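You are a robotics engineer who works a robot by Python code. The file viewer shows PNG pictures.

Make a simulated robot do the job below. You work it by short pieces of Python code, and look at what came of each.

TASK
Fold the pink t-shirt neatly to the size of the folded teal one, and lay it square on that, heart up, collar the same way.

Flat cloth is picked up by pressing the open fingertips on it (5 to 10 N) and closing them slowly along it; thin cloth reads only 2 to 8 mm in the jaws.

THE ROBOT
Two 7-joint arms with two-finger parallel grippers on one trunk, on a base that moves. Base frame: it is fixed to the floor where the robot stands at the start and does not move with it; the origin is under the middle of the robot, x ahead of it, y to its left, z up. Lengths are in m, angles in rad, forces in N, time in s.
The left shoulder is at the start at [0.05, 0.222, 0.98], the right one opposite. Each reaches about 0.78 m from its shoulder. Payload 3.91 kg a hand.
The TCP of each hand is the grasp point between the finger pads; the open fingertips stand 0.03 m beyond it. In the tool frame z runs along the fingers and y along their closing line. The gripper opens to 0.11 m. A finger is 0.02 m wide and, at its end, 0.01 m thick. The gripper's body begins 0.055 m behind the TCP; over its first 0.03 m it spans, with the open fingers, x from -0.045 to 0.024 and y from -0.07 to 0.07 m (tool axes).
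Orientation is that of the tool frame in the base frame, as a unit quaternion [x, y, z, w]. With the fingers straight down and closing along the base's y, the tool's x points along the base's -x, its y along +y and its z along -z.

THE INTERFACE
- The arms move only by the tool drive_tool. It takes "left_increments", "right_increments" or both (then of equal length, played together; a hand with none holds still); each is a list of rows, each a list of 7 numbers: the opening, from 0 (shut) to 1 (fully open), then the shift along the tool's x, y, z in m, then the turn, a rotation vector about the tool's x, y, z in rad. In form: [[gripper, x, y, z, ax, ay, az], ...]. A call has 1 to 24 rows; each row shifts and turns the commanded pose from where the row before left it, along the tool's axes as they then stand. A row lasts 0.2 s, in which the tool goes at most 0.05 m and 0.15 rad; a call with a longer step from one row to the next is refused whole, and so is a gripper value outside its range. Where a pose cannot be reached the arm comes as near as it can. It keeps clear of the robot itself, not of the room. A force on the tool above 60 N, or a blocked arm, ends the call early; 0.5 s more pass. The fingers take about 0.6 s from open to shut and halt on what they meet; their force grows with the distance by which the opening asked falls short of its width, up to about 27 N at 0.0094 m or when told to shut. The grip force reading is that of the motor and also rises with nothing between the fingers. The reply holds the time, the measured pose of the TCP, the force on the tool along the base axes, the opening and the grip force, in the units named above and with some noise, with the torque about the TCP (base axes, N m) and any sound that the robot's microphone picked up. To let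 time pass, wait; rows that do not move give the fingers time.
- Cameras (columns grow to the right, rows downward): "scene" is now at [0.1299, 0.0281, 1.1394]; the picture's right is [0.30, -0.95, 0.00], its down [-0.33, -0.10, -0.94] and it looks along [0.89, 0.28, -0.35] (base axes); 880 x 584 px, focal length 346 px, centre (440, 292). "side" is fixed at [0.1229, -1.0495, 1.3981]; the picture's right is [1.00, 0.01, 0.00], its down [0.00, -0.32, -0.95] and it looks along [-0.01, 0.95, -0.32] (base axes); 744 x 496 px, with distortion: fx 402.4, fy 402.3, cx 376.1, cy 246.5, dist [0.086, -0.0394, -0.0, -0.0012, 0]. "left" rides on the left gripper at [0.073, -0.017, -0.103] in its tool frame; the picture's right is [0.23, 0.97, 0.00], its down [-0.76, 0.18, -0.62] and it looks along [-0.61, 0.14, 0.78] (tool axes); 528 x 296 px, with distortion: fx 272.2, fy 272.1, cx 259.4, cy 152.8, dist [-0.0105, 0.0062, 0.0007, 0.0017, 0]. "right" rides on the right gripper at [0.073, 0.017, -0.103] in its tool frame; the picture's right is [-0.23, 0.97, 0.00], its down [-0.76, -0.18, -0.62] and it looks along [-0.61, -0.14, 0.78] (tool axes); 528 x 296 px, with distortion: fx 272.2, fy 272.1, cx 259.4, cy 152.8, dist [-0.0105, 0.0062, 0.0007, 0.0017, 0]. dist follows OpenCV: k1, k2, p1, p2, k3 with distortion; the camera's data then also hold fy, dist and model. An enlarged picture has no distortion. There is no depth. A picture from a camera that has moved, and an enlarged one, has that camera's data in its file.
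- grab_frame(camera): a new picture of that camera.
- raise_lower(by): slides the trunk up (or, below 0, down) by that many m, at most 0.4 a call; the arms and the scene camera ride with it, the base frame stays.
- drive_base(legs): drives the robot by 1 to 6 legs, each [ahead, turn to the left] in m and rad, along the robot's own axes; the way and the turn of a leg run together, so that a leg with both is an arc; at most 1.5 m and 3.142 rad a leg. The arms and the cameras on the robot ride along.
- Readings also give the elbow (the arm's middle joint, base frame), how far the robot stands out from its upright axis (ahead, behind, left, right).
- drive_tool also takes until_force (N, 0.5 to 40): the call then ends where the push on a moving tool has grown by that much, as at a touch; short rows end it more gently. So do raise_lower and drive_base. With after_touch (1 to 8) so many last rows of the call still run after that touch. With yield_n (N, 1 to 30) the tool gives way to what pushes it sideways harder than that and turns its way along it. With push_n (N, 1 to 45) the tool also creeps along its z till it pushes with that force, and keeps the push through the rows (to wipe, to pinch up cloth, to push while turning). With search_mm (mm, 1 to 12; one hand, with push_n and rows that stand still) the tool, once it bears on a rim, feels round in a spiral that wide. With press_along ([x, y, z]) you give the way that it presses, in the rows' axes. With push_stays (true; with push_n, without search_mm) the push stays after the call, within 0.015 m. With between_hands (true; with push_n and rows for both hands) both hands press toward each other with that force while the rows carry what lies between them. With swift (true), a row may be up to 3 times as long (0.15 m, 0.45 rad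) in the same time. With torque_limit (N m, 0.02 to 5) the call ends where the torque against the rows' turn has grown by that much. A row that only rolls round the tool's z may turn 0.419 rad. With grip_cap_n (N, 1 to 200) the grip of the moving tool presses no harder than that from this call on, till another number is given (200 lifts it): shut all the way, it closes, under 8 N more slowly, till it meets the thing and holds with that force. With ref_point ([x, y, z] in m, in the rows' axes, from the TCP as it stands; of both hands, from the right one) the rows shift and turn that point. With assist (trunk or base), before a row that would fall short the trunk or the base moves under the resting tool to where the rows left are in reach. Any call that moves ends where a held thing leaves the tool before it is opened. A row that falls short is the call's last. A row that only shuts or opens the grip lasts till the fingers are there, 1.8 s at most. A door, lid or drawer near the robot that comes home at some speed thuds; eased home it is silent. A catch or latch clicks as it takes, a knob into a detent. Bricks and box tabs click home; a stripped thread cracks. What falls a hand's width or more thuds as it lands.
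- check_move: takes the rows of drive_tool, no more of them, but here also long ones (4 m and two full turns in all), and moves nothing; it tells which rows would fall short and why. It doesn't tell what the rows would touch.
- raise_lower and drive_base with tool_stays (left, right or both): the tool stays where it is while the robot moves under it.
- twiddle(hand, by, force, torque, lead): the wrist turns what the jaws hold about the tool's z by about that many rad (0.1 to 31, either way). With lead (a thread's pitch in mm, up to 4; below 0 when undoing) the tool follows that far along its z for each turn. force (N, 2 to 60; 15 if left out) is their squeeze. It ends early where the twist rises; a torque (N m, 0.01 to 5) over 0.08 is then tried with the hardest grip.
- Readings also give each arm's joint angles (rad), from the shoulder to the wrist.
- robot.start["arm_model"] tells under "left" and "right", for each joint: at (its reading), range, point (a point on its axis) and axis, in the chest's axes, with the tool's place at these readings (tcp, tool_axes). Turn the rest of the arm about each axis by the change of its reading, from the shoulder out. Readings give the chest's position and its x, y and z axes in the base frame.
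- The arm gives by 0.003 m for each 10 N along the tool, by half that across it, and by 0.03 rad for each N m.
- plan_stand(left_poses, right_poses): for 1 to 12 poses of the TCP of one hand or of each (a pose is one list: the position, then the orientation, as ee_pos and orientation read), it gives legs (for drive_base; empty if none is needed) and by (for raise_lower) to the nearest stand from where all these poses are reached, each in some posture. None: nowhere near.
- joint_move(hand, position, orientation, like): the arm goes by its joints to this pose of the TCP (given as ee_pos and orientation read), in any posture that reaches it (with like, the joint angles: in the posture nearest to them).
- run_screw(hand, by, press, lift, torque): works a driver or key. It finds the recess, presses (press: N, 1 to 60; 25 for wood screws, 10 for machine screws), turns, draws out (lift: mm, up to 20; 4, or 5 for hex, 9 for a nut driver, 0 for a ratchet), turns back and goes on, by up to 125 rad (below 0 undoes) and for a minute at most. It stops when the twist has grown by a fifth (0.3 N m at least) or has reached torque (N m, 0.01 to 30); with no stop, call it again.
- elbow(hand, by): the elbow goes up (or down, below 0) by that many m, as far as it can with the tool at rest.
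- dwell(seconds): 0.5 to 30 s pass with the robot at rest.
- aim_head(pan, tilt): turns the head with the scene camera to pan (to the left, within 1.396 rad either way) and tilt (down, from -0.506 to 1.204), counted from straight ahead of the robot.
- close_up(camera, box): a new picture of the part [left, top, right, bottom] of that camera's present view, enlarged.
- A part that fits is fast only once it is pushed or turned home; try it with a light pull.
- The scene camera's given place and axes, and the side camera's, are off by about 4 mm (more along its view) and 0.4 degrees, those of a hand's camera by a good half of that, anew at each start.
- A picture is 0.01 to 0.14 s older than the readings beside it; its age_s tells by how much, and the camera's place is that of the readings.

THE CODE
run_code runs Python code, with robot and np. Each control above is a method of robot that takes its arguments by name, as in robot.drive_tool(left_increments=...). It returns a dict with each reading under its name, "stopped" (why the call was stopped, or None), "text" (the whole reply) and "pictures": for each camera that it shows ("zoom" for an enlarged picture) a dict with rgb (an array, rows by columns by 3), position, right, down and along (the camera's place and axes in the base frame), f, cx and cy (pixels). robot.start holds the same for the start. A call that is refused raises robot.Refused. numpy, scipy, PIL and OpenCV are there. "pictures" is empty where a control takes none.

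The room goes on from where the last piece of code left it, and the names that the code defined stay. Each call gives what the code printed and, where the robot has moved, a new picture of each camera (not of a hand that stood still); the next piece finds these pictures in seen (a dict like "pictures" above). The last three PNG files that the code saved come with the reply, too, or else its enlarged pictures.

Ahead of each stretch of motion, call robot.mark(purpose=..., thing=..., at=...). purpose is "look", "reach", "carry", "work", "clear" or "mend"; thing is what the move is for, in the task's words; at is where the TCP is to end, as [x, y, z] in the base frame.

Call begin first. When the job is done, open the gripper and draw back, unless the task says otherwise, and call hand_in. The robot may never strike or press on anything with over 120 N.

Request:
begin()

```text
The code runs in /workdir/runs/start0.
time_s: 0.0
left_ee_pos: [0.3865, 0.3118, 0.9822]
left_orientation: [0.0, 1.0, 0.0, 0.0]
left_wrist_force: [0.0, 0.0, 0.0]
left_wrist_torque: [0.0, 0.0, 0.0]
left_opening: 0.11
left_grip_force: 0.0
left_joint angles: [-0.33, 2.264, 0.578, 1.787, 2.236, -1.564, 0.532]
left_elbow: [0.13, 0.444, 1.162]
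right_ee_pos: [0.3355, -0.063, 1.0404]
right_orientation: [0.0, 1.0, 0.001, 0.0]
right_wrist_force: [0.0, 0.0, 0.0]
right_wrist_torque: [0.0, 0.0, 0.0]
right_opening: 0.11
right_grip_force: 0.0
right_joint angles: [2.391, 0.442, -1.693, 1.723, -0.805, 1.695, -1.857]
right_elbow: [0.241, -0.331, 1.181]
trunk travel left (down, up): [-0.222, 0.261]
robot x, y, heading: [0.0013, -0.0051, 0.002]
stands out: [0.43, 0.29, 0.52, 0.39]
chest position: [0.0, 0.0, 0.9795]
chest axes: [[1.0, 0.0, 0.0], [0.0, 1.0, 0.0], [0.0, 0.0, 1.0]]
head pan, tilt: [0.302, 0.358]
at 0 s; pictures: scene, right, left, side
```

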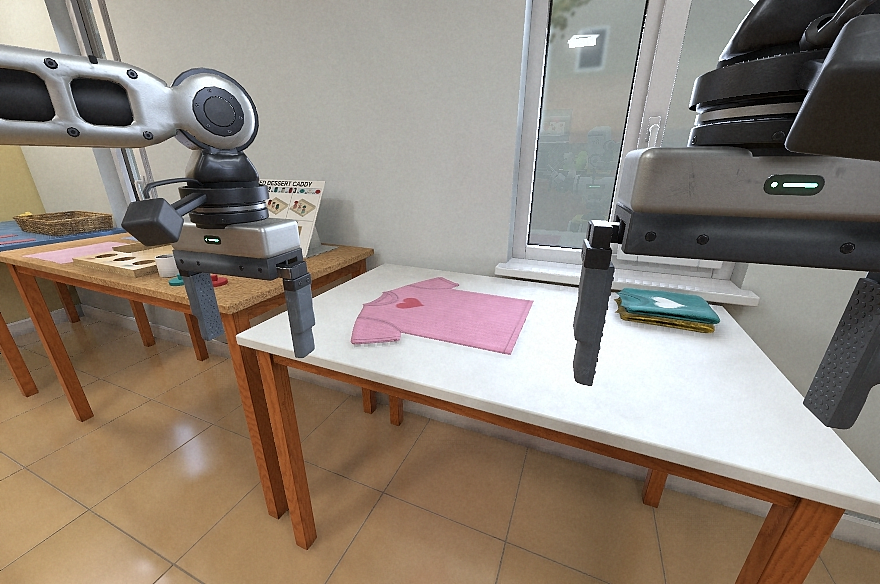

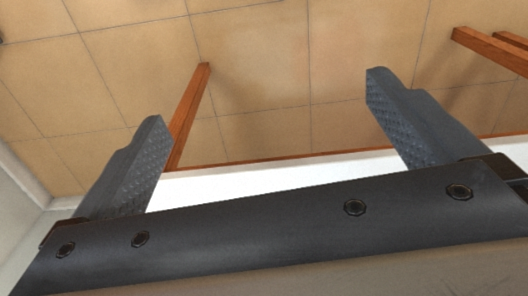

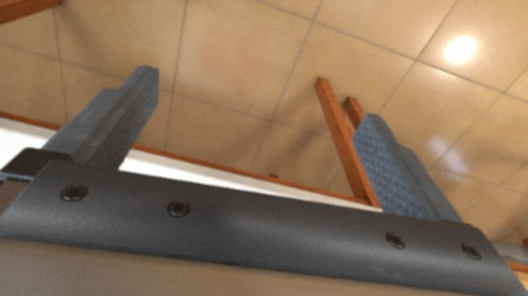

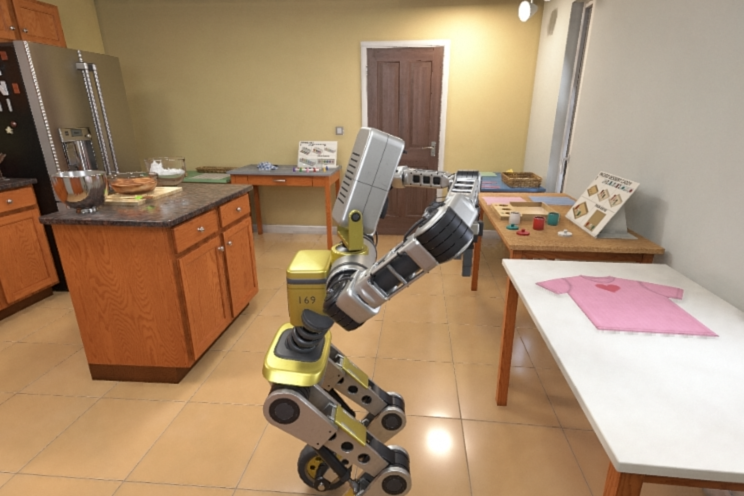

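```python
import numpy as np, cv2
from PIL import Image
print(robot.start.keys())
for k,v in robot.start['pictures'].items():
    print(k,{a:(b if a!='rgb' else b.shape) for a,b in v.items()})
print(robot.start['arm_model'])
z1=robot.close_up(camera='scene',box=[330,250,560,380])
z2=robot.close_up(camera='scene',box=[600,270,740,350])
z3=robot.close_up(camera='side',box=[520,250,744,360])
for z in (z1,z2,z3):
    print({a:(b if a!='rgb' else b.shape) for a,b in z['pictures']['zoom'].items()})
```

```text
dict_keys(['stopped', 'text', 'time_s', 'left_ee_pos', 'left_orientation', 'left_wrist_force', 'left_wrist_torque', 'left_opening', 'left_grip_force', 'left_joint angles', 'left_elbow', 'right_ee_pos', 'right_orientation', 'right_wrist_force', 'right_wrist_torque', 'right_opening', 'right_grip_force', 'right_joint angles', 'right_elbow', 'trunk travel left (down, up)', 'robot x, y, heading', 'stands out', 'chest position', 'chest axes', 'head pan, tilt', 'pictures', 'arm_model'])
scene {'position': array([0.1299, 0.0281, 1.1394]), 'right': array([ 0.2979, -0.9546,  0.    ]), 'down': array([-0.3348, -0.1045, -0.9365]), 'along': array([ 0.894 ,  0.279 , -0.3507]), 'f': 346.5, 'cx': 440.0, 'cy': 292.0, 'age_s': 0.029, 'rgb': (584, 880, 3)}
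right {'position': array([ 0.2623, -0.0472,  1.1433]), 'right': array([ 2.279e-01,  9.737e-01, -1.000e-04]), 'down': array([ 0.7629, -0.1784,  0.6214]), 'along': array([ 0.605 , -0.1417, -0.7835]), 'f': 272.2, 'cx': 259.4, 'cy': 152.8, 'fy': 272.1, 'dist': array([-0.0105,  0.0062,  0.0007,  0.0017,  0.    ]), 'model': 'radial', 'age_s': 0.034, 'rgb': (296, 528, 3)}
left {'position': array([0.314 , 0.294 , 1.0852]), 'right': array([-2.276e-01,  9.737e-01,  4.000e-04]), 'down': array([0.7631, 0.178 , 0.6212]), 'along': array([ 0.6048,  0.1417, -0.7837]), 'f': 272.2, 'cx': 259.4, 'cy': 152.8, 'fy': 272.1, 'dist': array([-0.0105,  0.0062,  0.0007,  0.0017,  0.    ]), 'model': 'radial', 'age_s': 0.043, 'rgb': (296, 528, 3)}
side {'position': array([ 0.1229, -1.0495,  1.3981]), 'right': array([1.    , 0.0096, 0.    ]), 'down': array([ 0.003 , -0.3156, -0.9489]), 'along': array([-0.0091,  0.9488, -0.3156]), 'f': 402.4, 'cx': 376.1, 'cy': 246.5, 'fy': 402.3, 'dist': array([ 0.086 , -0.0394, -0.    , -0.0012,  0.    ]), 'model': 'radial', 'age_s': 0.108, 'rgb': (496, 744, 3)}
{'left': {'at': [-0.33074, 2.26404, 0.57858, 1.78757, 2.23612, -1.56451, 0.5318], 'range': [[-1.15192, 2.96706], [-0.40143, 2.56563], [-2.56563, 2.56563], [0.03491, 2.51327], [-2.86234, 2.86234], [-2.00713, 2.00713], [-3.00197, 3.00197]], 'point': [[0.05, 0.1578, 0.0], [0.05, 0.2222, 0.0], [0.0685, 0.2909, 0.054], [0.1303, 0.4441, 0.1824], [0.2178, 0.411, 0.1941], [0.3867, 0.3117, 0.1927], [0.3866, 0.3118, 0.1377]], 'axis': [[0.0, -1.0, 0.0], [0.9458, 0.0, -0.3247], [-0.2075, -0.7691, -0.6045], [0.3081, 0.5351, -0.7866], [-0.8621, 0.5067, 0.0071], [-0.5067, -0.8621, -0.0002], [0.0007, -0.0006, 1.0]], 'slides': [False, False, False, False, False, False, False], 'tcp': [0.3865, 0.3118, 0.0027], 'tool_axes': [[-1.0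, -0.0004, 0.0007], [-0.0004, 1.0, 0.0006], [-0.0007, 0.0006, -1.0]]}, 'right': {'at': [2.39058, 0.44139, -1.69297, 1.72177, -0.80495, 1.69506, -1.85773], 'range': [[-1.15192, 2.96706], [-0.40143, 2.56563], [-2.56563, 2.56563], [0.03491, 2.51327], [-2.86234, 2.86234], [-2.00713, 2.00713], [-3.00197, 3.00197]], 'point': [[0.05, -0.1578, 0.0], [0.05, -0.2222, 0.0], [0.1051, -0.2604, 0.059], [0.2412, -0.3314, 0.2012], [0.2805, -0.2495, 0.2265], [0.3356, -0.0632, 0.2509], [0.3355, -0.0631, 0.1959]], 'axis': [[0.0, -1.0, 0.0], [0.7309, 0.0, -0.6824], [0.617, -0.4272, 0.6609], [-0.69, 0.1102, 0.7154], [0.2813, 0.9515, 0.1248], [-0.959, 0.2835, 0.0004], [-0.0001, 0.0009, -1.0]], 'slides': [False, False, False, False, False, False, False], 'tcp': [0.3355, -0.063, 0.0609], 'tool_axes': [[-1.0, 0.0005, 0.0001], [0.0005, 1.0, 0.0009], [-0.0001, 0.0009, -1.0]]}}
{'position': array([0.1299, 0.0281, 1.1394]), 'right': array([ 0.2979, -0.9546,  0.    ]), 'down': array([-0.3348, -0.1045, -0.9365]), 'along': array([ 0.894 ,  0.279 , -0.3507]), 'f': 1325.7, 'cx': 420.9, 'cy': 204.0, 'age_s': 0.029, 'rgb': (584, 880, 3)}
{'position': array([0.1299, 0.0281, 1.1394]), 'right': array([ 0.2979, -0.9546,  0.    ]), 'down': array([-0.3348, -0.1045, -0.9365]), 'along': array([ 0.894 ,  0.279 , -0.3507]), 'f': 2177.9, 'cx': -1005.7, 'cy': 178.9, 'age_s': 0.029, 'rgb': (584, 880, 3)}
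{'position': array([ 0.1229, -1.0495,  1.3981]), 'right': array([1.    , 0.0096, 0.    ]), 'down': array([ 0.003 , -0.3156, -0.9489]), 'along': array([-0.0091,  0.9488, -0.3156]), 'f': 1412.4, 'cx': -498.0, 'cy': 47.8, 'age_s': 0.108, 'rgb': (500, 744, 3)}
at 0 s; pictures: 002_zoom.png, 003_zoom.png, 004_zoom.png
```

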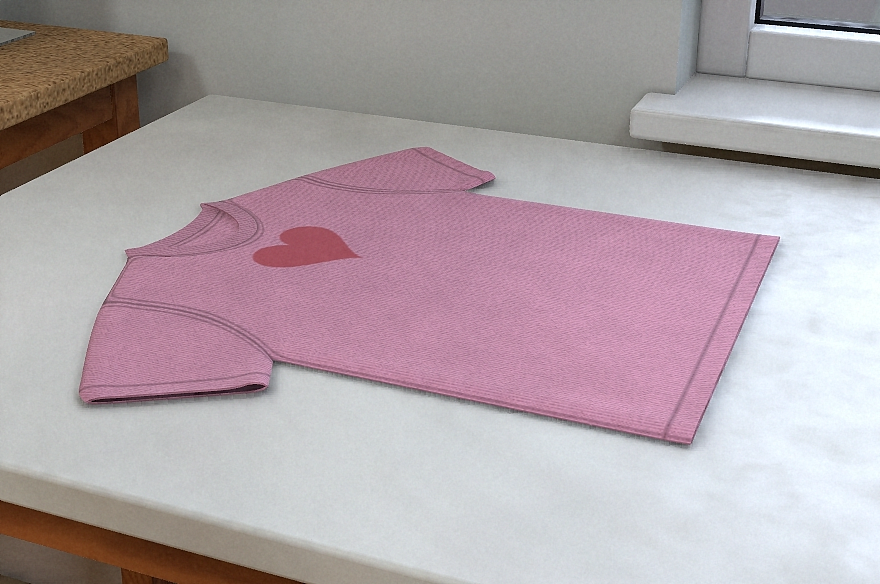

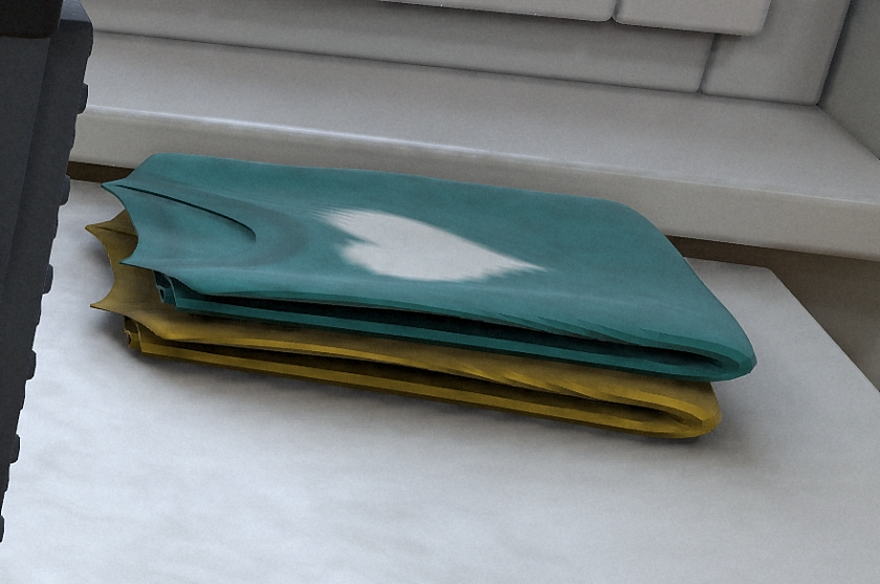

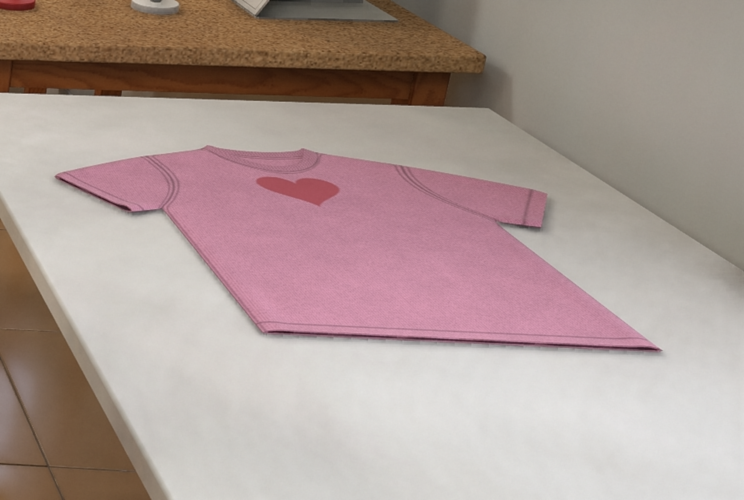

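```python
def ray(c,uv):
    u,v=uv
    if 'dist' in c and c['dist'] is not None:
        K=np.array([[c['f'],0,c['cx']],[0,c.get('fy',c['f']),c['cy']],[0,0,1]])
        p=cv2.undistortPoints(np.array([[[u,v]]],float),K,np.array(c['dist']))[0,0]
    else: p=[(u-c['cx'])/c['f'],(v-c['cy'])/c['f']]
    d=p[0]*np.array(c['right'])+p[1]*np.array(c['down'])+np.array(c['along'])
    return np.array(c['position']),d/np.linalg.norm(d)
def tri(*obs):
    A=np.zeros((3,3));b=np.zeros(3)
    R=[ray(c,uv) for c,uv in obs]
    for o,d in R:
        M=np.eye(3)-np.outer(d,d);A+=M;b+=M@o
    p=np.linalg.solve(A,b)
    return p,[np.linalg.norm(np.cross(p-o,d)) for o,d in R]
def onz(c,uv,z):
    o,d=ray(c,uv);return o+d*(z-o[2])/d[2]
def proj(c,p):
    q=np.array(p)-c['position'];x,y,z=q@c['right'],q@c['down'],q@c['along']
    if 'dist' in c:
        K=np.array([[c['f'],0,c['cx']],[0,c.get('fy',c['f']),c['cy']],[0,0,1]])
        return cv2.projectPoints(np.array([[x,y,z]]),np.zeros(3),np.zeros(3),K,np.array(c['dist']))[0][0,0]
    return np.array([c['cx']+c['f']*x/z,c['cy']+c['f']*y/z])
np.set_printoptions(precision=4,suppress=True)
c1=z1['pictures']['zoom'];c2=z2['pictures']['zoom'];c3=z3['pictures']['zoom']
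pts={'hemN':((692,443),(265,331)),'hemF':((779,237),(661,350)),'pitN':((273,360),(163,209)),'pitF':((470,191),(497,222)),
'slN_top':((79,397),(56,176)),'slN_low':((268,387),(131,210)),'slF_top':((427,148),(547,193)),'slF_low':((495,178),(541,227)),
'colN':((126,251),(208,146)),'colF':((202,204),(304,149)),'heart':((361,257),(319,206)),'tabFL':((209,95),(490,108))}
P={}
for k,(a,b) in pts.items():
    p,e=tri((c1,a),(c3,b));P[k]=p;print(k,p,np.round(e,4))
```

```text
hemN [0.7944 0.0767 0.7562] [0.0024 0.0024]
hemF [1.1247 0.0476 0.7563] [0.0019 0.0019]
pitN [0.8188 0.3411 0.7542] [0.0012 0.0012]
pitF [1.1492 0.3029 0.758 ] [0.0017 0.0017]
slN_top [0.7374 0.4313 0.7543] [0.0001 0.0001]
slN_low [0.7775 0.3264 0.7592] [0.0017 0.0017]
slF_top [1.2475 0.3713 0.7597] [0.0026 0.0026]
slF_low [1.1864 0.2906 0.7584] [0.0017 0.0017]
colN [0.9484 0.5174 0.7553] [0.001 0.001]
colF [1.0567 0.5072 0.7559] [0.0012 0.0012]
heart [0.9851 0.3418 0.758 ] [0.0013 0.0013]
tabFL [1.3713 0.6536 0.7525] [0.0019 0.0019]
at 0 s; pictures: none, as the robot has not moved
```

```python
def topview(c,z,x0,x1,y0,y1,res=0.001,grid=0.05,name=None):
    # up = +x, left = +y
    xs=np.arange(x1,x0,-res);ys=np.arange(y1,y0,-res)
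    X,Y=np.meshgrid(xs,ys,indexing='ij')
    q=np.stack([X,Y,np.full_like(X,z)],-1)-c['position']
    x,y,d=q@c['right'],q@c['down'],q@c['along']
    d=np.where(d>0.01,d,1e-6)
    a,b=x/d,y/d
    if 'dist' in c:
        k1,k2,p1,p2,k3=c['dist'];r2=a*a+b*b;s=1+k1*r2+k2*r2*r2
        a,b=a*s+2*p1*a*b+p2*(r2+2*a*a),b*s+p1*(r2+2*b*b)+2*p2*a*b
        a=np.where(r2<3,a,99)
    u=c['cx']+c['f']*a;v=c['cy']+c.get('fy',c['f'])*b
    im=cv2.remap(np.ascontiguousarray(c['rgb']),u.astype(np.float32),v.astype(np.float32),cv2.INTER_LINEAR)
    if grid:
        ov=im.copy()
        for gx in np.arange(np.ceil(x0/grid)*grid,x1,grid):
            r=int(round((x1-gx)/res));cv2.line(ov,(0,r),(im.shape[1],r),(0,0,255),1);cv2.putText(im,'%.2f'%gx,(2,r-2),0,0.4,(0,0,160),1);cv2.putText(ov,'%.2f'%gx,(2,r-2),0,0.4,(0,0,160),1)
        for gy in np.arange(np.ceil(y0/grid)*grid,y1,grid):
            r=int(round((y1-gy)/res));cv2.line(ov,(r,0),(r,im.shape[0]),(0,0,255),1);cv2.putText(im,'%.2f'%gy,(r+2,12),0,0.4,(0,0,160),1);cv2.putText(ov,'%.2f'%gy,(r+2,12),0,0.4,(0,0,160),1)
        im=cv2.addWeighted(im,0.75,ov,0.25,0)
    if name: Image.fromarray(im).save(name)
    return im
sc=robot.start['pictures']['scene']
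topview(sc,0.752,0.5,1.5,-0.8,0.8,0.0015,0.1,'top_all.png')
topview(c1,0.755,0.65,1.35,-0.05,0.65,0.0008,0.05,'top_shirt.png')
topview(c2,0.79,1.0,1.45,-0.6,-0.1,0.0006,0.05,'top_teal.png')
for k,uv in {'yel_botL':(128,352),'yel_botR':(700,438),'tabFR':(770,267)}.items(): print(k,onz(c2,uv,0.752))
for k,uv in {'tNL':(237,337),'tNR':(879,500),'tFR':(722,307),'tFL':(385,264)}.items(): print(k,onz(sc,uv,0.752))
```

```text
yel_botL [ 1.0616 -0.178   0.752 ]
yel_botR [ 1.0416 -0.3752  0.752 ]
tabFR [ 1.2498 -0.4739  0.752 ]
tNL [0.6843 0.7045 0.752 ]
tNR [ 0.5842 -0.3934  0.752 ]
tFR [ 1.2408 -0.4694  0.752 ]
tFL [1.3607 0.6464 0.752 ]
at 0 s; pictures: top_all.png, top_shirt.png, top_teal.png
```

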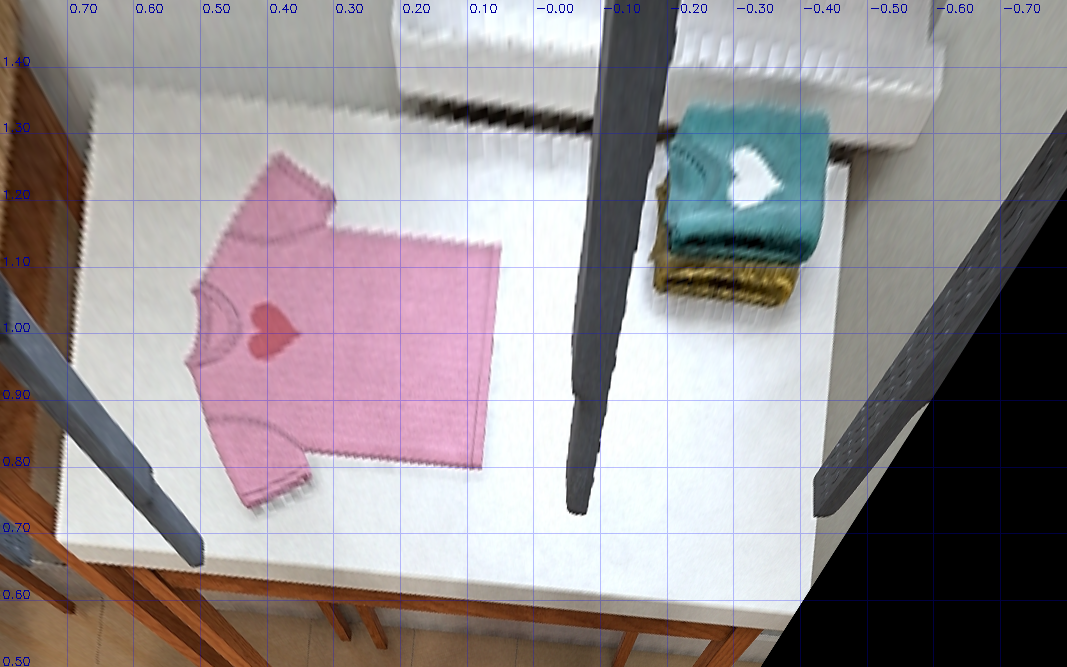

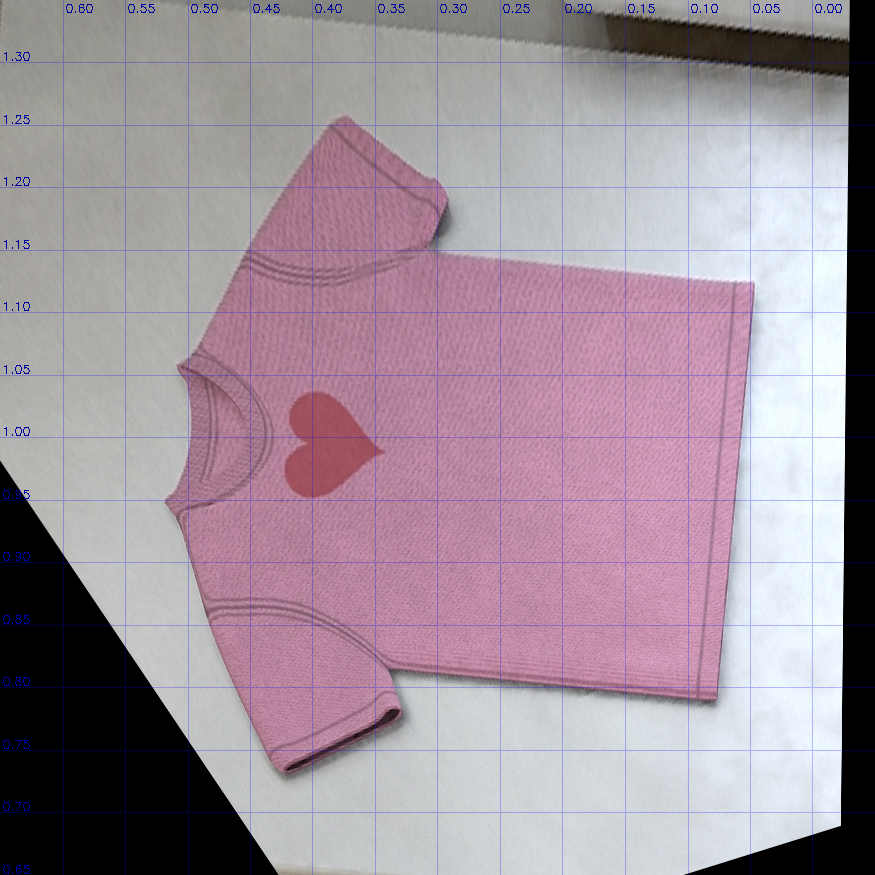

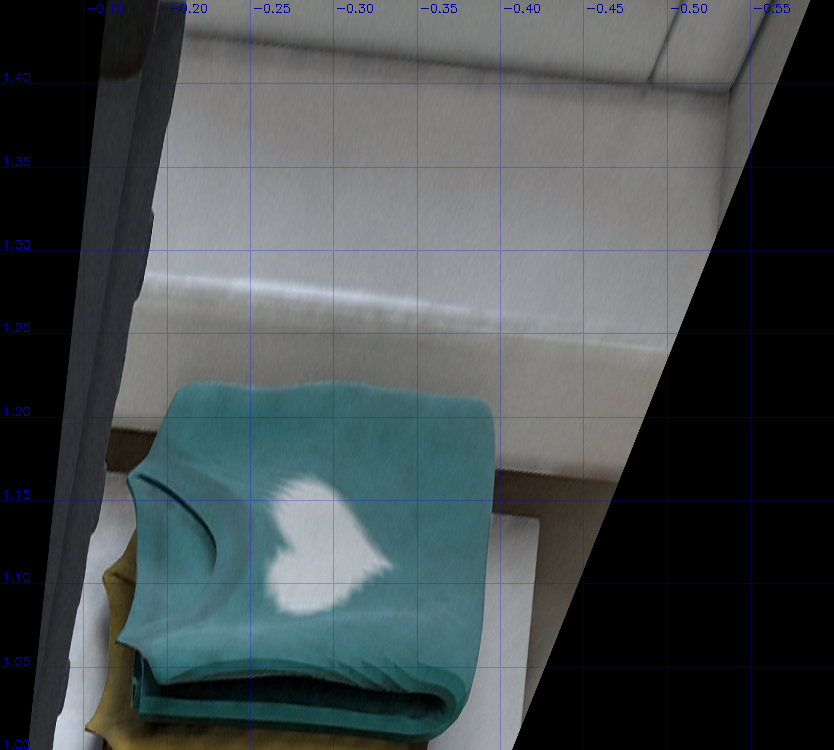

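```python
import time
z4=robot.close_up(camera='side',box=[230,200,530,496])
z5=robot.close_up(camera='scene',box=[470,200,780,400])
z6=robot.close_up(camera='scene',box=[200,280,880,584])
print(robot.start['text'])
```

```text
time_s: 0.0
left_ee_pos: [0.3865, 0.3118, 0.9822]
left_orientation: [0.0, 1.0, 0.0, 0.0]
left_wrist_force: [0.0, 0.0, 0.0]
left_wrist_torque: [0.0, 0.0, 0.0]
left_opening: 0.11
left_grip_force: 0.0
left_joint angles: [-0.33, 2.264, 0.578, 1.787, 2.236, -1.564, 0.532]
left_elbow: [0.13, 0.444, 1.162]
right_ee_pos: [0.3355, -0.063, 1.0404]
right_orientation: [0.0, 1.0, 0.001, 0.0]
right_wrist_force: [0.0, 0.0, 0.0]
right_wrist_torque: [0.0, 0.0, 0.0]
right_opening: 0.11
right_grip_force: 0.0
right_joint angles: [2.391, 0.442, -1.693, 1.723, -0.805, 1.695, -1.857]
right_elbow: [0.241, -0.331, 1.181]
trunk travel left (down, up): [-0.222, 0.261]
robot x, y, heading: [0.0013, -0.0051, 0.002]
stands out: [0.43, 0.29, 0.52, 0.39]
chest position: [0.0, 0.0, 0.9795]
chest axes: [[1.0, 0.0, 0.0], [0.0, 1.0, 0.0], [0.0, 0.0, 1.0]]
head pan, tilt: [0.302, 0.358]
at 0 s; pictures: 005_zoom.png, 006_zoom.png, 007_zoom.png
```

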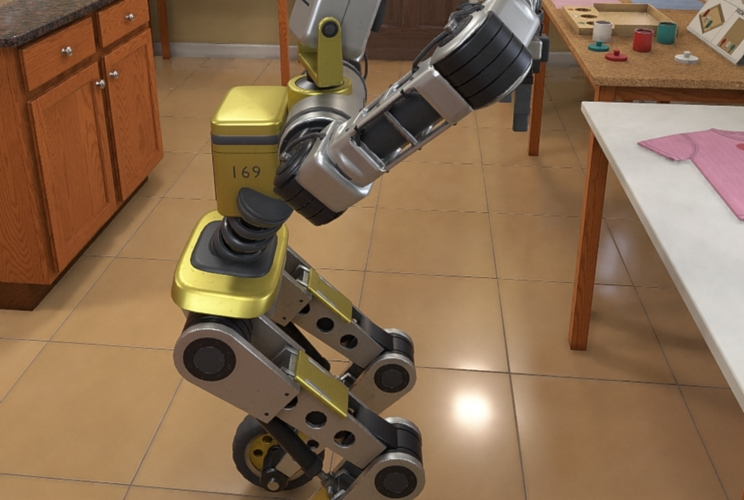

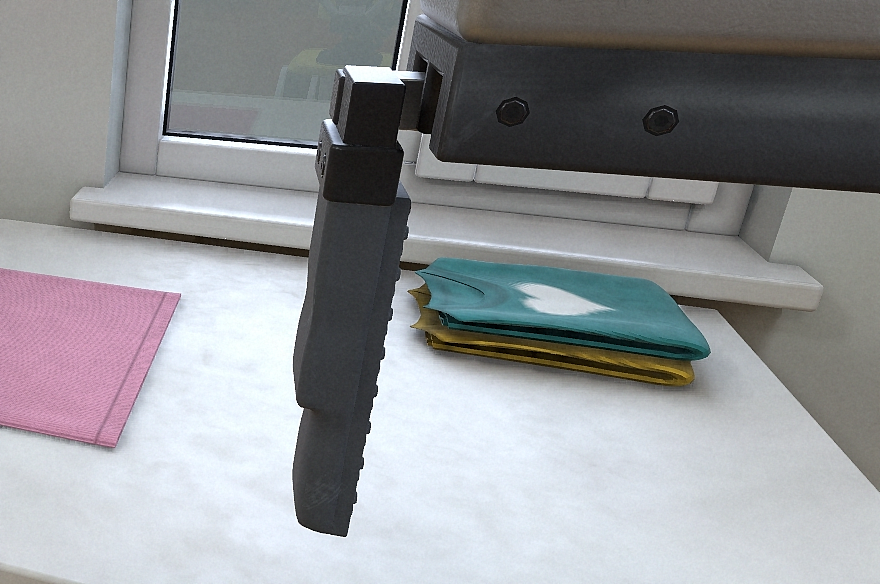

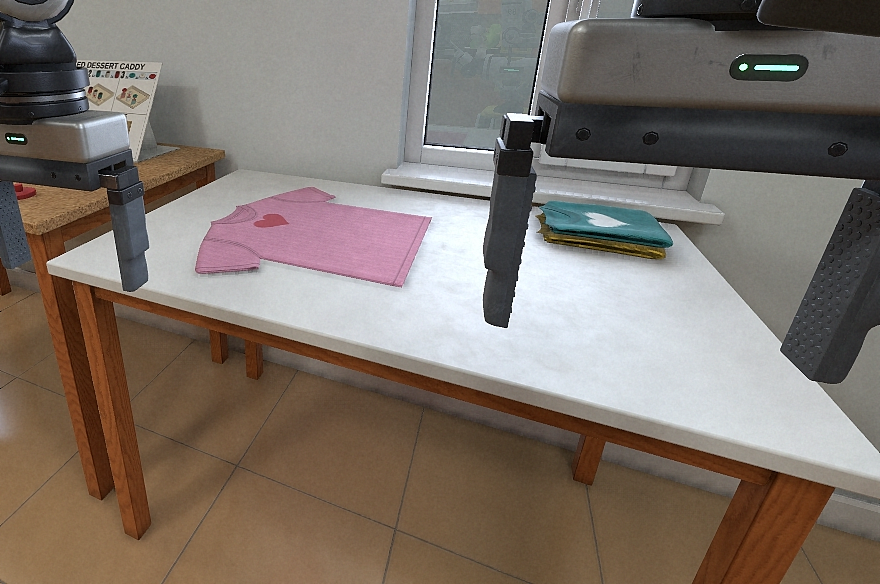

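```python
c4=z4['pictures']['zoom']
def ony(c,uv,y):
    o,d=ray(c,uv);return o+d*(y-o[1])/d[1]
for k,uv,y in [('pelvisFrontR',(277,300),-0.13),('pelvisFrontL',(288,228),0.13),('kneeR',(425,478),-0.24),('kneeL',(416,372),0.12),('wheelL',(278,455),0.2),('thighR',(345,410),-0.18),('hipR',(210,357),-0.24),('shoulderR',(310,200),-0.25)]:
    print(k,ony(c4,uv,y))
c6=z6['pictures']['zoom']
print('legs',onz(c6,(137,539),0),onz(c4,(578,349),0))
from scipy.spatial.transform import Rotation as Rot
from scipy.optimize import least_squares
AM=robot.start['arm_model']
def fk(h,q):
    m=AM[h];R=np.eye(3);t=np.zeros(3);pts=[]
    for i in range(7):
        a=np.array(m['axis'][i]);a=a/np.linalg.norm(a);p=np.array(m['point'][i])
        pts.append(R@p+t)
        Ri=Rot.from_rotvec(a*(q[i]-m['at'][i])).as_matrix()
        t=t+R@(p-Ri@p);R=R@Ri
    return R@np.array(m['tcp'])+t,R@np.array(m['tool_axes']).T,np.array(pts)
for h in AM:
    p,R,pp=fk(h,AM[h]['at']);print(h,p,R,np.linalg.norm(np.diff(pp,axis=0),axis=1),np.linalg.norm(pp[3]-pp[1]),np.linalg.norm(pp[5]-pp[3]))
    for e in (0.035,0.2,0.4,0.6,2.0,2.5):
        q=np.array(AM[h]['at']);q[3]=e;pp=fk(h,q)[2];print(e,np.linalg.norm(pp[5]-pp[1]))
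```

```text
pelvisFrontR [-0.0233 -0.13    0.7301]
pelvisFrontL [-0.0368  0.13    0.7049]
kneeR [ 0.206  -0.24    0.4939]
kneeL [0.2167 0.12   0.3758]
wheelL [-0.0903  0.2     0.0681]
thighR [ 0.0832 -0.18    0.5642]
hipR [-0.1048 -0.24    0.7141]
shoulderR [ 0.0444 -0.25    0.9693]
legs [0.7074 0.6501 0.    ] [0.7342 0.6494 0.    ]
left [0.3865 0.3118 0.0027] [[-1.     -0.0004 -0.0007]
 [-0.0004  1.      0.0006]
 [ 0.0007  0.0006 -1.    ]] [0.0644 0.0893 0.2092 0.0943 0.1959 0.055 ] 0.29825737207988673 0.2887504285711105
0.035 0.5862532649833117
0.2 0.5867113777758759
0.4 0.5819191427529745
0.6 0.5713141474390502
2.0 0.3501758442723751
2.5 0.22281036872255075
right [ 0.3355 -0.063   0.0609] [[-1.      0.0005 -0.0001]
 [ 0.0005  1.      0.0009]
 [ 0.0001  0.0009 -1.    ]] [0.0644 0.0893 0.2092 0.0943 0.1958 0.055 ] 0.2982675309181339 0.2886393770780418
0.035 0.586150168824225
0.2 0.5866120038745581
0.4 0.5818252206025765
0.6 0.5712266563332169
2.0 0.3501548352237357
2.5 0.2228192341208728
at 0 s; pictures: none, as the robot has not moved
```

```python
TH=-0.091
EV=np.array([np.cos(TH),np.sin(TH),0]);EU=np.array([-np.sin(TH),np.cos(TH),0]);EZ=np.array([0,0,1.]);O=np.array([0.620,0,0])
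RT=np.stack([EV,EU,EZ],1)
def T(u,v,z): return O+u*EU+v*EV+z*EZ
def toT(p): q=np.array(p)-O; return np.array([q@EU,q@EV,q[2]])
for k in P: print(k,toT(P[k]))
R0=np.diag([-1.,1,-1])
def ori(yaw=0,lv=0,lu=0,base=None):
    # yaw about z from the default; lv: wrist leans toward +v; lu: wrist leans toward +u (degrees), table frame
    B=RT if base is None else base
    return B@Rot.from_euler('x',-lu,degrees=True).as_matrix()@Rot.from_euler('y',lv,degrees=True).as_matrix()@Rot.from_euler('z',yaw,degrees=True).as_matrix()@R0
S=dict(robot.start)
def cur(h): return np.array(S[h+'_ee_pos']),Rot.from_quat(S[h+'_orientation']).as_matrix()
def rows_from(p,R,poses):
    rows=[]
    for g,p2,R2 in poses:
        rows.append([float(g)]+list(map(float,R.T@(p2-p)))+list(map(float,Rot.from_matrix(R.T@R2).as_rotvec())));p,R=p2,R2
    return rows
I3=np.eye(3)
def emu(ur,vr,dz,L,Rr):
    out={}
    for h,W in (('left',L),('right',Rr)):
        poses=[(1,np.array([v-vr,u-ur,z-dz]),ori(y,lv,lu,I3)) for (u,v,z,y,lv,lu) in W]
        out[h+'_increments']=rows_from(*cur(h),poses)
    return robot.check_move(**out)['text']
def fold1(u,y): return [(u,0.243,0.86,y,0,0),(u,0.243,0.78,y,0,0),(u,0.33,0.90,y,0,0),(u,0.40,0.98,y,-15,0),(u,0.30,0.90,y,-35,0),(u,0.17,0.785,y,-35,0),(u,0.13,0.84,y,-30,0),(u,0.33,0.86,y,0,0),(u,0.33,0.78,y,0,0),(u,0.15,0.96,y,15,0),(u,0.32,0.785,y,35,0)]
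for vr in (-0.15,-0.2,-0.25):
  for dz in (0.08,0.16):
    print(vr,dz,emu(0.305,vr,dz,fold1(0.503,-90),fold1(0.106,90)))
```

```text
hemN [0.0923 0.1667 0.7562]
hemF [0.0932 0.4982 0.7563]
pitN [0.3578 0.1669 0.7542]
pitF [0.3497 0.4995 0.758 ]
slN_top [0.4402 0.0777 0.7543]
slN_low [0.3394 0.1272 0.7592]
slF_top [0.4268 0.5912 0.7597]
slF_low [0.3409 0.5376 0.7584]
colN [0.5451 0.28   0.7553]
colF [0.5448 0.3888 0.7559]
heart [0.3736 0.3325 0.758 ]
tabFL [0.7192 0.6887 0.7525]
-0.15 0.08 left hand would fall short: row 6, 7, 8, 9, 11 (row 6: joint 4 at its end (1 is at the shoulder); short by 0.053 m and 0.0 rad; another posture of the arm reaches the last pose; with assist the robot looks for a place from which the rows are in reach)
right hand would fall short: row 1, 2, 3, 4, 5, 6, 7, 8, 9, 10, 11 (row 1: joint 7 at its end (1 is at the shoulder); short by 0.086 m and 0.454 rad; another posture of the arm reaches the last pose; with assist the robot looks for a place from which the rows are in reach)
-0.15 0.16 left hand would fall short: row 2, 3, 6, 7, 8, 9, 10, 11 (row 2: joint 1, 2 at its end (1 is at the shoulder); short by 0.052 m and 0.0 rad; another posture of the arm reaches the last pose; with assist the robot looks for a place from which the rows are in reach)
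right hand would fall short: row 1, 2, 3, 4, 5, 6, 7, 8, 9, 10, 11 (row 1: joint 7 at its end (1 is at the shoulder); short by 0.107 m and 0.454 rad; another posture of the arm reaches the last pose; with assist the robot looks for a place from which the rows are in reach)
-0.2 0.08 left hand would fall short: row 2, 3, 4, 7, 8, 9, 10, 11 (row 2: joint 1, 2 at its end (1 is at the shoulder); short by 0.006 m and 0.0 rad; the last pose is in reach with the trunk moved by -0.05 m; with assist the robot looks for a place from which the rows are in reach)
right hand would fall short: row 1, 2, 3, 4, 5, 6, 7, 8, 9, 10, 11 (row 1: joint 7 at its end (1 is at the shoulder); short by 0.102 m and 0.524 rad; the last pose is in reach with the trunk moved by -0.05 m; with assist the robot looks for a place from which the rows are in reach)
-0.2 0.16 left hand would fall short: row 1, 2, 3, 4, 6, 7, 8, 9, 10, 11 (row 1: joint 1, 2 at its end (1 is at the shoulder); short by 0.005 m and 0.017 rad; the last pose is in reach with the trunk moved by -0.1 m; with assist the robot looks for a place from which the rows are in reach)
right hand would fall short: row 1, 2, 3, 4, 5, 6, 8, 9, 10, 11 (row 1: joint 7 at its end (1 is at the shoulder); short by 0.126 m and 0.524 rad; the last pose is in reach with the trunk moved by -0.1 m; with assist the robot looks for a place from which the rows are in reach)
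-0.25 0.08 left hand would fall short: row 2, 3, 4, 5, 8, 9, 10, 11 (row 2: joint 1, 2 at its end (1 is at the shoulder); short by 0.068 m and 0.0 rad; no clear posture reaches the last pose from here; it does with the base 0.1 m ahead and 0.0 to the left; it does with the tool turned by [0.0, -0.524, 0.0] rad about the base axes; with assist the robot looks for a place from which the rows are in reach)
right hand would fall short: row 1, 2, 3, 4, 5, 6, 7, 8, 9, 10, 11 (row 1: joint 7 at its end (1 is at the shoulder); short by 0.125 m and 0.593 rad; no clear posture reaches the last pose from here; it does with the base 0.1 m ahead and 0.0 to the left; it does with the tool turned by [0.0, -0.524, 0.0] rad about the base axes; with assist the robot looks for a place from which the rows are in reach)
-0.25 0.16 left hand would fall short: row 1, 2, 3, 4, 5, 6, 7, 8, 9, 10, 11 (row 1: joint 1, 2 at its end (1 is at the shoulder); short by 0.038 m and 0.175 rad; no clear posture reaches the last pose from here; it does with the base 0.1 m ahead and 0.0 to the left and the trunk moved by -0.15; with assist the robot looks for a place from which the rows are in reach)
right hand would fall short: row 1, 2, 3, 4, 5, 6, 7, 8, 9, 10, 11 (row 1: joint 7 at its end (1 is at the shoulder); short by 0.15 m and 0.593 rad; no clear posture reaches the last pose from here; it does with the base 0.1 m ahead and 0.0 to the left and the trunk moved by -0.15; with assist the robot looks for a place from which the rows are in reach)
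at 0 s; pictures: scene, side
```

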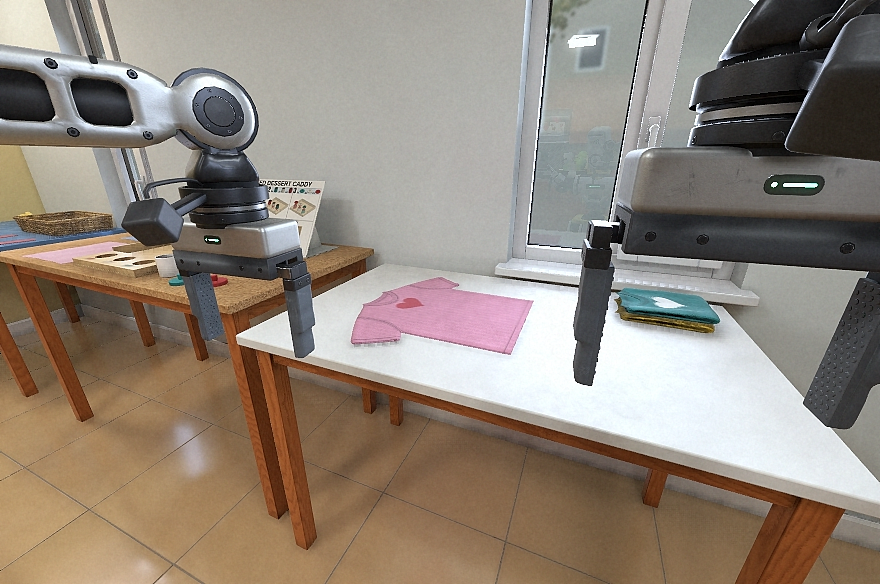

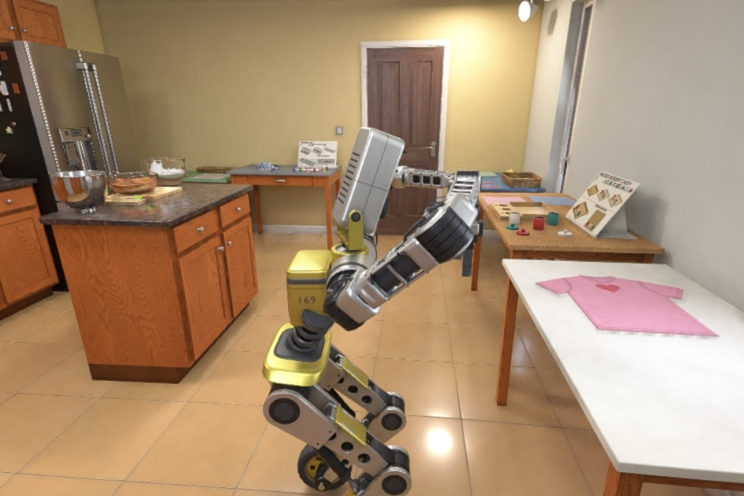

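```python
LIM=np.array(AM['left']['range'])
def _rot(a,t):
    K=np.array([[0,-a[2],a[1]],[a[2],0,-a[0]],[-a[1],a[0],0]]);return I3+np.sin(t)*K+(1-np.cos(t))*K@K
_M={h:(np.array(AM[h]['axis'])/np.linalg.norm(AM[h]['axis'],axis=1)[:,None],np.array(AM[h]['point']),np.array(AM[h]['at']),np.array(AM[h]['tcp']),Rot.from_matrix(np.array(AM[h]['tool_axes']).T).as_matrix()) for h in AM}
def fkj(h,q):
    A,Pp,at,tcp,TA=_M[h];R=I3;t=np.zeros(3);pts=[];ax=[]
    for i in range(7):
        pts.append(R@Pp[i]+t);ax.append(R@A[i]);Ri=_rot(A[i],q[i]-at[i]);t=t+R@(Pp[i]-Ri@Pp[i]);R=R@Ri
    p=R@tcp+t;pts=np.array(pts);ax=np.array(ax)
    return p,R@TA,pts,np.vstack([np.cross(ax,p-pts).T,ax.T])
def ik(h,p,R,q0,n=60,null=0.0):
    q=np.array(q0,float);mid=LIM.mean(1);hw=(LIM[:,1]-LIM[:,0])/2
    for i in range(n):
        pc,Rc,pts,J=fkj(h,q);e=np.r_[p-pc,0.3*Rot.from_matrix(R@Rc.T).as_rotvec()];J=J.copy();J[3:]*=0.3
        if np.linalg.norm(e)<1e-4 and (null==0 or i>6):break
        Jp=J.T@np.linalg.inv(J@J.T+1e-4*np.eye(6));dq=Jp@e
        if null and i<6: dq+=(np.eye(7)-Jp@J)@(-null*((q-mid)/hw)**5)
        dq*=min(1,0.3/(np.abs(dq).max()+1e-9));q=np.clip(q+dq,LIM[:,0]+0.03,LIM[:,1]-0.03)
    pc,Rc,pts,J=fkj(h,q)
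    return q,np.linalg.norm(p-pc)+0.3*np.linalg.norm(Rot.from_matrix(R@Rc.T).as_rotvec()),pts
def marg(q): return np.minimum(q-LIM[:,0],LIM[:,1]-q)
rng=np.random.default_rng(0)
def sols(h,p,R,n=60):
    out=[]
    for i in range(n):
        q,e,pts=ik(h,p,R,rng.uniform(LIM[:,0],LIM[:,1]))
        if e<1e-3: out.append((q,pts))
    return out
for h,u,y in (('left',0.503,-90),('right',0.106,90)):
    p=np.array([0.243+0.18,u-0.305,0.78-1.06]);ss=sols(h,p,ori(y,0,0,I3),150)
    ss.sort(key=lambda s:(s[0][5]>0,s[0][2]>0,s[1][3][2]))
    print(h,len(ss))
    for q,pts in ss[::max(1,len(ss)//22)]: print(np.round(q,2),'elbow',np.round(pts[3],2),'m %.2f'%marg(q).min())
```

```text
left 35
[ 0.66  0.58 -0.65  1.85  0.89 -1.98 -0.8 ] elbow [ 0.22  0.37 -0.19] m 0.03
[ 0.66  0.58 -0.66  1.85  0.89 -1.98 -0.8 ] elbow [ 0.22  0.37 -0.19] m 0.03
[ 0.66  0.58 -0.66  1.85  0.89 -1.98 -0.8 ] elbow [ 0.22  0.37 -0.19] m 0.03
[ 0.66  0.58 -0.66  1.85  0.89 -1.98 -0.8 ] elbow [ 0.22  0.37 -0.19] m 0.03
[ 0.68  0.6  -0.69  1.85  0.92 -1.95 -0.78] elbow [ 0.22  0.38 -0.19] m 0.05
[ 0.7   0.62 -0.72  1.85  0.95 -1.93 -0.76] elbow [ 0.22  0.38 -0.18] m 0.07
[ 0.8   0.7  -0.87  1.85  1.05 -1.84 -0.7 ] elbow [ 0.23  0.4  -0.16] m 0.17
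[ 0.84  0.72 -0.92  1.85  1.08 -1.8  -0.68] elbow [ 0.23  0.41 -0.15] m 0.20
[ 0.88  0.74 -0.98  1.85  1.11 -1.77 -0.66] elbow [ 0.23  0.41 -0.14] m 0.24
[ 1.    0.79 -1.14  1.85  1.2  -1.68 -0.62] elbow [ 0.24  0.42 -0.11] m 0.33
[ 1.04  0.8  -1.19  1.85  1.22 -1.65 -0.61] elbow [ 0.24  0.42 -0.11] m 0.36
[ 1.11  0.82 -1.29  1.85  1.26 -1.6  -0.59] elbow [ 0.25  0.43 -0.09] m 0.41
[ 1.25  0.84 -1.47  1.85  1.33 -1.5  -0.56] elbow [ 0.25  0.43 -0.06] m 0.51
[ 1.3   0.84 -1.53  1.85  1.36 -1.47 -0.55] elbow [ 0.26  0.43 -0.06] m 0.54
[ 1.82  0.72 -2.21  1.85  1.64 -1.07 -0.52] elbow [0.28 0.41 0.05] m 0.36
[ 1.82  0.72 -2.21  1.85  1.64 -1.07 -0.52] elbow [0.28 0.41 0.05] m 0.36
[ 1.85  0.71 -2.25  1.85  1.66 -1.05 -0.53] elbow [0.28 0.4  0.05] m 0.32
[ 2.02  0.56 -2.51  1.85  1.83 -0.84 -0.57] elbow [0.29 0.37 0.1 ] m 0.06
[ 0.66  0.58 -0.65  1.85 -2.25  1.98  2.34] elbow [ 0.22  0.37 -0.19] m 0.03
[ 0.66  0.58 -0.66  1.85 -2.25  1.98  2.34] elbow [ 0.22  0.37 -0.19] m 0.03
[ 0.66  0.58 -0.66  1.85 -2.25  1.98  2.34] elbow [ 0.22  0.38 -0.19] m 0.03
[ 0.66  0.58 -0.66  1.85 -2.25  1.98  2.34] elbow [ 0.22  0.38 -0.19] m 0.03
[ 0.69  0.61 -0.7   1.85 -2.21  1.95  2.37] elbow [ 0.22  0.38 -0.18] m 0.06
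[ 0.7   0.62 -0.73  1.85 -2.19  1.93  2.38] elbow [ 0.22  0.39 -0.18] m 0.08
[ 0.76  0.67 -0.81  1.85 -2.13  1.88  2.42] elbow [ 0.23  0.4  -0.17] m 0.13
[ 0.8   0.7  -0.87  1.85 -2.09  1.84  2.44] elbow [ 0.23  0.4  -0.16] m 0.17
[ 0.9   0.75 -1.01  1.85 -2.01  1.75  2.49] elbow [ 0.24  0.41 -0.13] m 0.26
[ 1.27  0.84 -1.49  1.85 -1.8   1.49  2.58] elbow [ 0.25  0.43 -0.06] m 0.42
[ 1.29  0.84 -1.52  1.85 -1.79  1.47  2.59] elbow [ 0.26  0.43 -0.06] m 0.42
[ 1.34  0.84 -1.58  1.85 -1.77  1.44  2.59] elbow [ 0.26  0.43 -0.05] m 0.41
[ 1.52  0.83 -1.81  1.85 -1.68  1.31  2.61] elbow [ 0.27  0.43 -0.01] m 0.39
[ 1.69  0.78 -2.03  1.85 -1.59  1.19  2.62] elbow [0.27 0.42 0.02] m 0.38
[ 2.01  0.57 -2.5   1.85 -1.32  0.85  2.58] elbow [0.29 0.37 0.1 ] m 0.07
[ 2.04  0.54 -2.54  1.85 -1.29  0.82  2.56] elbow [0.29 0.37 0.1 ] m 0.03
[ 2.04  0.54 -2.54  1.85 -1.29  0.82  2.56] elbow [0.29 0.37 0.1 ] m 0.03
right 45
[ 0.66  0.58 -0.65  1.85  0.89 -1.98 -0.8 ] elbow [ 0.22 -0.38 -0.19] m 0.03
[ 0.66  0.58 -0.65  1.85  0.89 -1.98 -0.8 ] elbow [ 0.22 -0.38 -0.19] m 0.03
[ 0.66  0.58 -0.65  1.85  0.89 -1.98 -0.8 ] elbow [ 0.22 -0.38 -0.19] m 0.03
[ 0.7   0.62 -0.72  1.85  0.95 -1.93 -0.76] elbow [ 0.22 -0.39 -0.18] m 0.08
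[ 0.92  0.76 -1.03  1.85  1.14 -1.74 -0.65] elbow [ 0.24 -0.42 -0.13] m 0.27
[ 0.94  0.77 -1.07  1.85  1.16 -1.72 -0.64] elbow [ 0.24 -0.42 -0.12] m 0.29
[ 1.    0.8  -1.15  1.85  1.2  -1.67 -0.62] elbow [ 0.24 -0.42 -0.11] m 0.34
[ 1.15  0.83 -1.34  1.85  1.28 -1.57 -0.58] elbow [ 0.25 -0.43 -0.08] m 0.44
[ 1.52  0.83 -1.8   1.85  1.46 -1.32 -0.53] elbow [ 0.26 -0.43 -0.02] m 0.66
[ 1.83  0.72 -2.22  1.85  1.64 -1.06 -0.53] elbow [ 0.28 -0.41  0.05] m 0.34
[ 2.04  0.55 -2.54  1.85  1.85 -0.82 -0.58] elbow [ 0.29 -0.37  0.1 ] m 0.03
[ 2.04  0.55 -2.54  1.85  1.85 -0.82 -0.58] elbow [ 0.29 -0.37  0.1 ] m 0.03
[ 0.66  0.58 -0.65  1.85 -2.25  1.98  2.34] elbow [ 0.22 -0.38 -0.19] m 0.03
[ 0.66  0.58 -0.65  1.85 -2.25  1.98  2.34] elbow [ 0.22 -0.38 -0.19] m 0.03
[ 0.66  0.58 -0.65  1.85 -2.25  1.98  2.34] elbow [ 0.22 -0.38 -0.19] m 0.03
[ 0.67  0.6  -0.68  1.85 -2.23  1.96  2.35] elbow [ 0.22 -0.38 -0.19] m 0.04
[ 0.76  0.67 -0.8   1.85 -2.13  1.88  2.42] elbow [ 0.23 -0.4  -0.17] m 0.13
[ 0.81  0.71 -0.88  1.85 -2.08  1.83  2.45] elbow [ 0.23 -0.4  -0.15] m 0.18
[ 0.96  0.78 -1.08  1.85 -1.97  1.71  2.51] elbow [ 0.24 -0.42 -0.12] m 0.30
[ 1.27  0.84 -1.48  1.85 -1.8   1.49  2.58] elbow [ 0.25 -0.43 -0.06] m 0.42
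[ 1.38  0.84 -1.63  1.85 -1.75  1.41  2.6 ] elbow [ 0.26 -0.43 -0.04] m 0.41
[ 1.58  0.82 -1.88  1.85 -1.65  1.28  2.61] elbow [ 0.27 -0.43 -0.  ] m 0.39
[ 2.04  0.55 -2.54  1.85 -1.29  0.82  2.56] elbow [ 0.29 -0.37  0.1 ] m 0.03
at 0 s; pictures: none, as the robot has not moved
```

```python
QN=np.array([1.3,0.84,-1.53,1.85,1.36,-1.47,-0.55])
def track(h,W,ur,vr,zc,q0=QN,hd=0,verbose=False):
    q=np.array(q0);res=[];Rb=Rot.from_euler('z',-hd,degrees=True).as_matrix()
    W=np.array(W,float)
    for i in range(len(W)):
        for s in ((1,) if i==0 else (0.33,0.66,1)):
            w=W[i] if i==0 else W[i-1]+(W[i]-W[i-1])*s
            q,e,pts=ik(h,Rb@np.array([w[1]-vr,w[0]-ur,w[2]-zc]),Rb@ori(w[3],w[4],w[5],I3),q,null=0.15)
        res.append((e,marg(q).min(),pts[3][2]+zc))
        if verbose: print(np.round(q,2),'e %.3f'%e,'elbow',np.round(pts[3]+[0,0,zc],2))
    return np.array(res)
for vr in (-0.13,-0.17,-0.21,-0.25):
  for zc in (0.98,1.06,1.14):
    r=track('left',fold1(0.503,-90),0.305,vr,zc)
    print(vr,zc,'err',np.round(r[:,0]*1000).astype(int),'marg',np.round(r[:,1],2),'elbz %.2f'%r[:,2].min())
```

```text
-0.13 0.98 err [  0   0   0   0   0 215 268   0   0   0   0] marg [0.26 0.4  0.29 0.36 0.24 0.03 0.03 0.35 0.51 0.14 0.13] elbz 0.97
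-0.13 1.06 err [  0   0   0   0   0 109 282   0   0   0   0] marg [0.4  0.45 0.38 0.45 0.2  0.03 0.03 0.4  0.58 0.23 0.21] elbz 0.99
-0.13 1.14 err [  0   0   0   0   0   0 129   0   0   0   0] marg [0.45 0.58 0.47 0.53 0.25 0.1  0.03 0.46 0.64 0.23 0.27] elbz 1.02
-0.17 0.98 err [  0   0   0   0   0 103 163   0   0   0   0] marg [0.27 0.48 0.29 0.37 0.39 0.03 0.03 0.35 0.5  0.12 0.06] elbz 0.97
-0.17 1.06 err [  0   0   0   0   0  23 158   0   0   0   0] marg [0.4  0.58 0.38 0.47 0.36 0.03 0.03 0.41 0.58 0.21 0.14] elbz 1.00
-0.17 1.14 err [ 0  0  0  0  0  0 51  0  0  0  0] marg [0.55 0.69 0.47 0.55 0.4  0.19 0.03 0.48 0.66 0.28 0.2 ] elbz 1.03
-0.21 0.98 err [ 0  0  0  0  0  4 68  0  0  0 56] marg [0.27 0.48 0.29 0.38 0.56 0.03 0.03 0.34 0.49 0.1  0.03] elbz 0.96
-0.21 1.06 err [ 0  0  0  0  0  0 57  0  0  0 18] marg [0.41 0.58 0.38 0.48 0.52 0.12 0.03 0.42 0.58 0.19 0.03] elbz 1.00
-0.21 1.14 err [ 0  0  0  0  0  0  0  0  0  0 44] marg [0.55 0.69 0.48 0.57 0.56 0.3  0.07 0.5  0.66 0.26 0.2 ] elbz 1.03
-0.25 0.98 err [ 0  0  0  0  0  0  0  0  0  0 68] marg [0.27 0.47 0.27 0.38 0.68 0.17 0.07 0.33 0.47 0.07 0.07] elbz 0.97
-0.25 1.06 err [ 0  0  0  0  0  0  0  0  0  0 67] marg [0.41 0.58 0.38 0.49 0.7  0.26 0.09 0.42 0.57 0.17 0.08] elbz 1.00
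-0.25 1.14 err [ 0  0  0  0  0  0  0  0  0  0 82] marg [0.55 0.69 0.48 0.59 0.74 0.43 0.2  0.51 0.67 0.23 0.03] elbz 1.03
at 0 s; pictures: none, as the robot has not moved
```

```python
def upd(r):
    for k,v in r.items():
        if k not in('pictures','text'): S[k]=v
    return r
def legs_end(st,legs):
    x,y,t=st
    for s,a in legs:
        if abs(a)<1e-6: x+=s*np.cos(t);y+=s*np.sin(t)
        else: x+=s/a*(np.sin(t+a)-np.sin(t));y-=s/a*(np.cos(t+a)-np.cos(t))
        t+=a
    return np.array([x,y,t])
st=np.array(S['robot x, y, heading']);goal=np.r_[T(0.305,-0.2,0)[:2],TH]
mk=lambda z:[[0.13,z[0]],[z[1],0],[0.15,z[2]],[0.05,0]]
z=least_squares(lambda z:legs_end(st,mk(z))-goal,[0.9,0.2,-1]).x
legs=[[float(a),float(b)] for a,b in mk(z)];print(legs,goal)
robot.mark(purpose='reach',thing='pink t-shirt',at=list(map(float,T(0.503,0.243,0.86))))
upd(robot.raise_lower(by=0.14))
r=upd(robot.drive_base(legs=legs));print(r['text'])
r=upd(robot.aim_head(pan=-0.3,tilt=0.85));print(r['pictures'].keys())
```

```text
[[0.13, 0.9428824735104174], [0.26539199703308153, 0.0], [0.15, -1.0358824735104175], [0.05, 0.0]] [ 0.4485  0.3219 -0.091 ]
time_s: 10.2
left_ee_pos: [0.8633, 0.5939, 1.1224]
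left_orientation: [0.05, 0.999, 0.0, 0.0]
left_wrist_force: [0.8, 0.4, -0.4]
left_wrist_torque: [0.22, 0.17, -0.13]
left_opening: 0.11
left_grip_force: 0.1
left_joint angles: [-0.33, 2.265, 0.578, 1.789, 2.238, -1.564, 0.532]
left_elbow: [0.622, 0.751, 1.302]
right_ee_pos: [0.7751, 0.2266, 1.1804]
right_orientation: [0.051, 0.999, 0.0, 0.0]
right_wrist_force: [1.4, 1.9, 0.1]
right_wrist_torque: [-0.4, 0.21, 0.03]
right_opening: 0.11
right_grip_force: 0.0
right_joint angles: [2.391, 0.442, -1.693, 1.721, -0.805, 1.695, -1.857]
right_elbow: [0.655, -0.031, 1.321]
trunk travel left (down, up): [-0.361, 0.121]
robot x, y, heading: [0.4522, 0.3256, -0.103]
stands out: [0.43, 0.29, 0.52, 0.39]
chest position: [0.4476, 0.3229, 1.1195]
chest axes: [[0.995, -0.1002, 0.0003], [0.1002, 0.995, 0.0], [-0.0003, 0.0, 1.0]]
head pan, tilt: [0.302, 0.358]
dict_keys([])
at 12 s; pictures: scene, right, left, side
```

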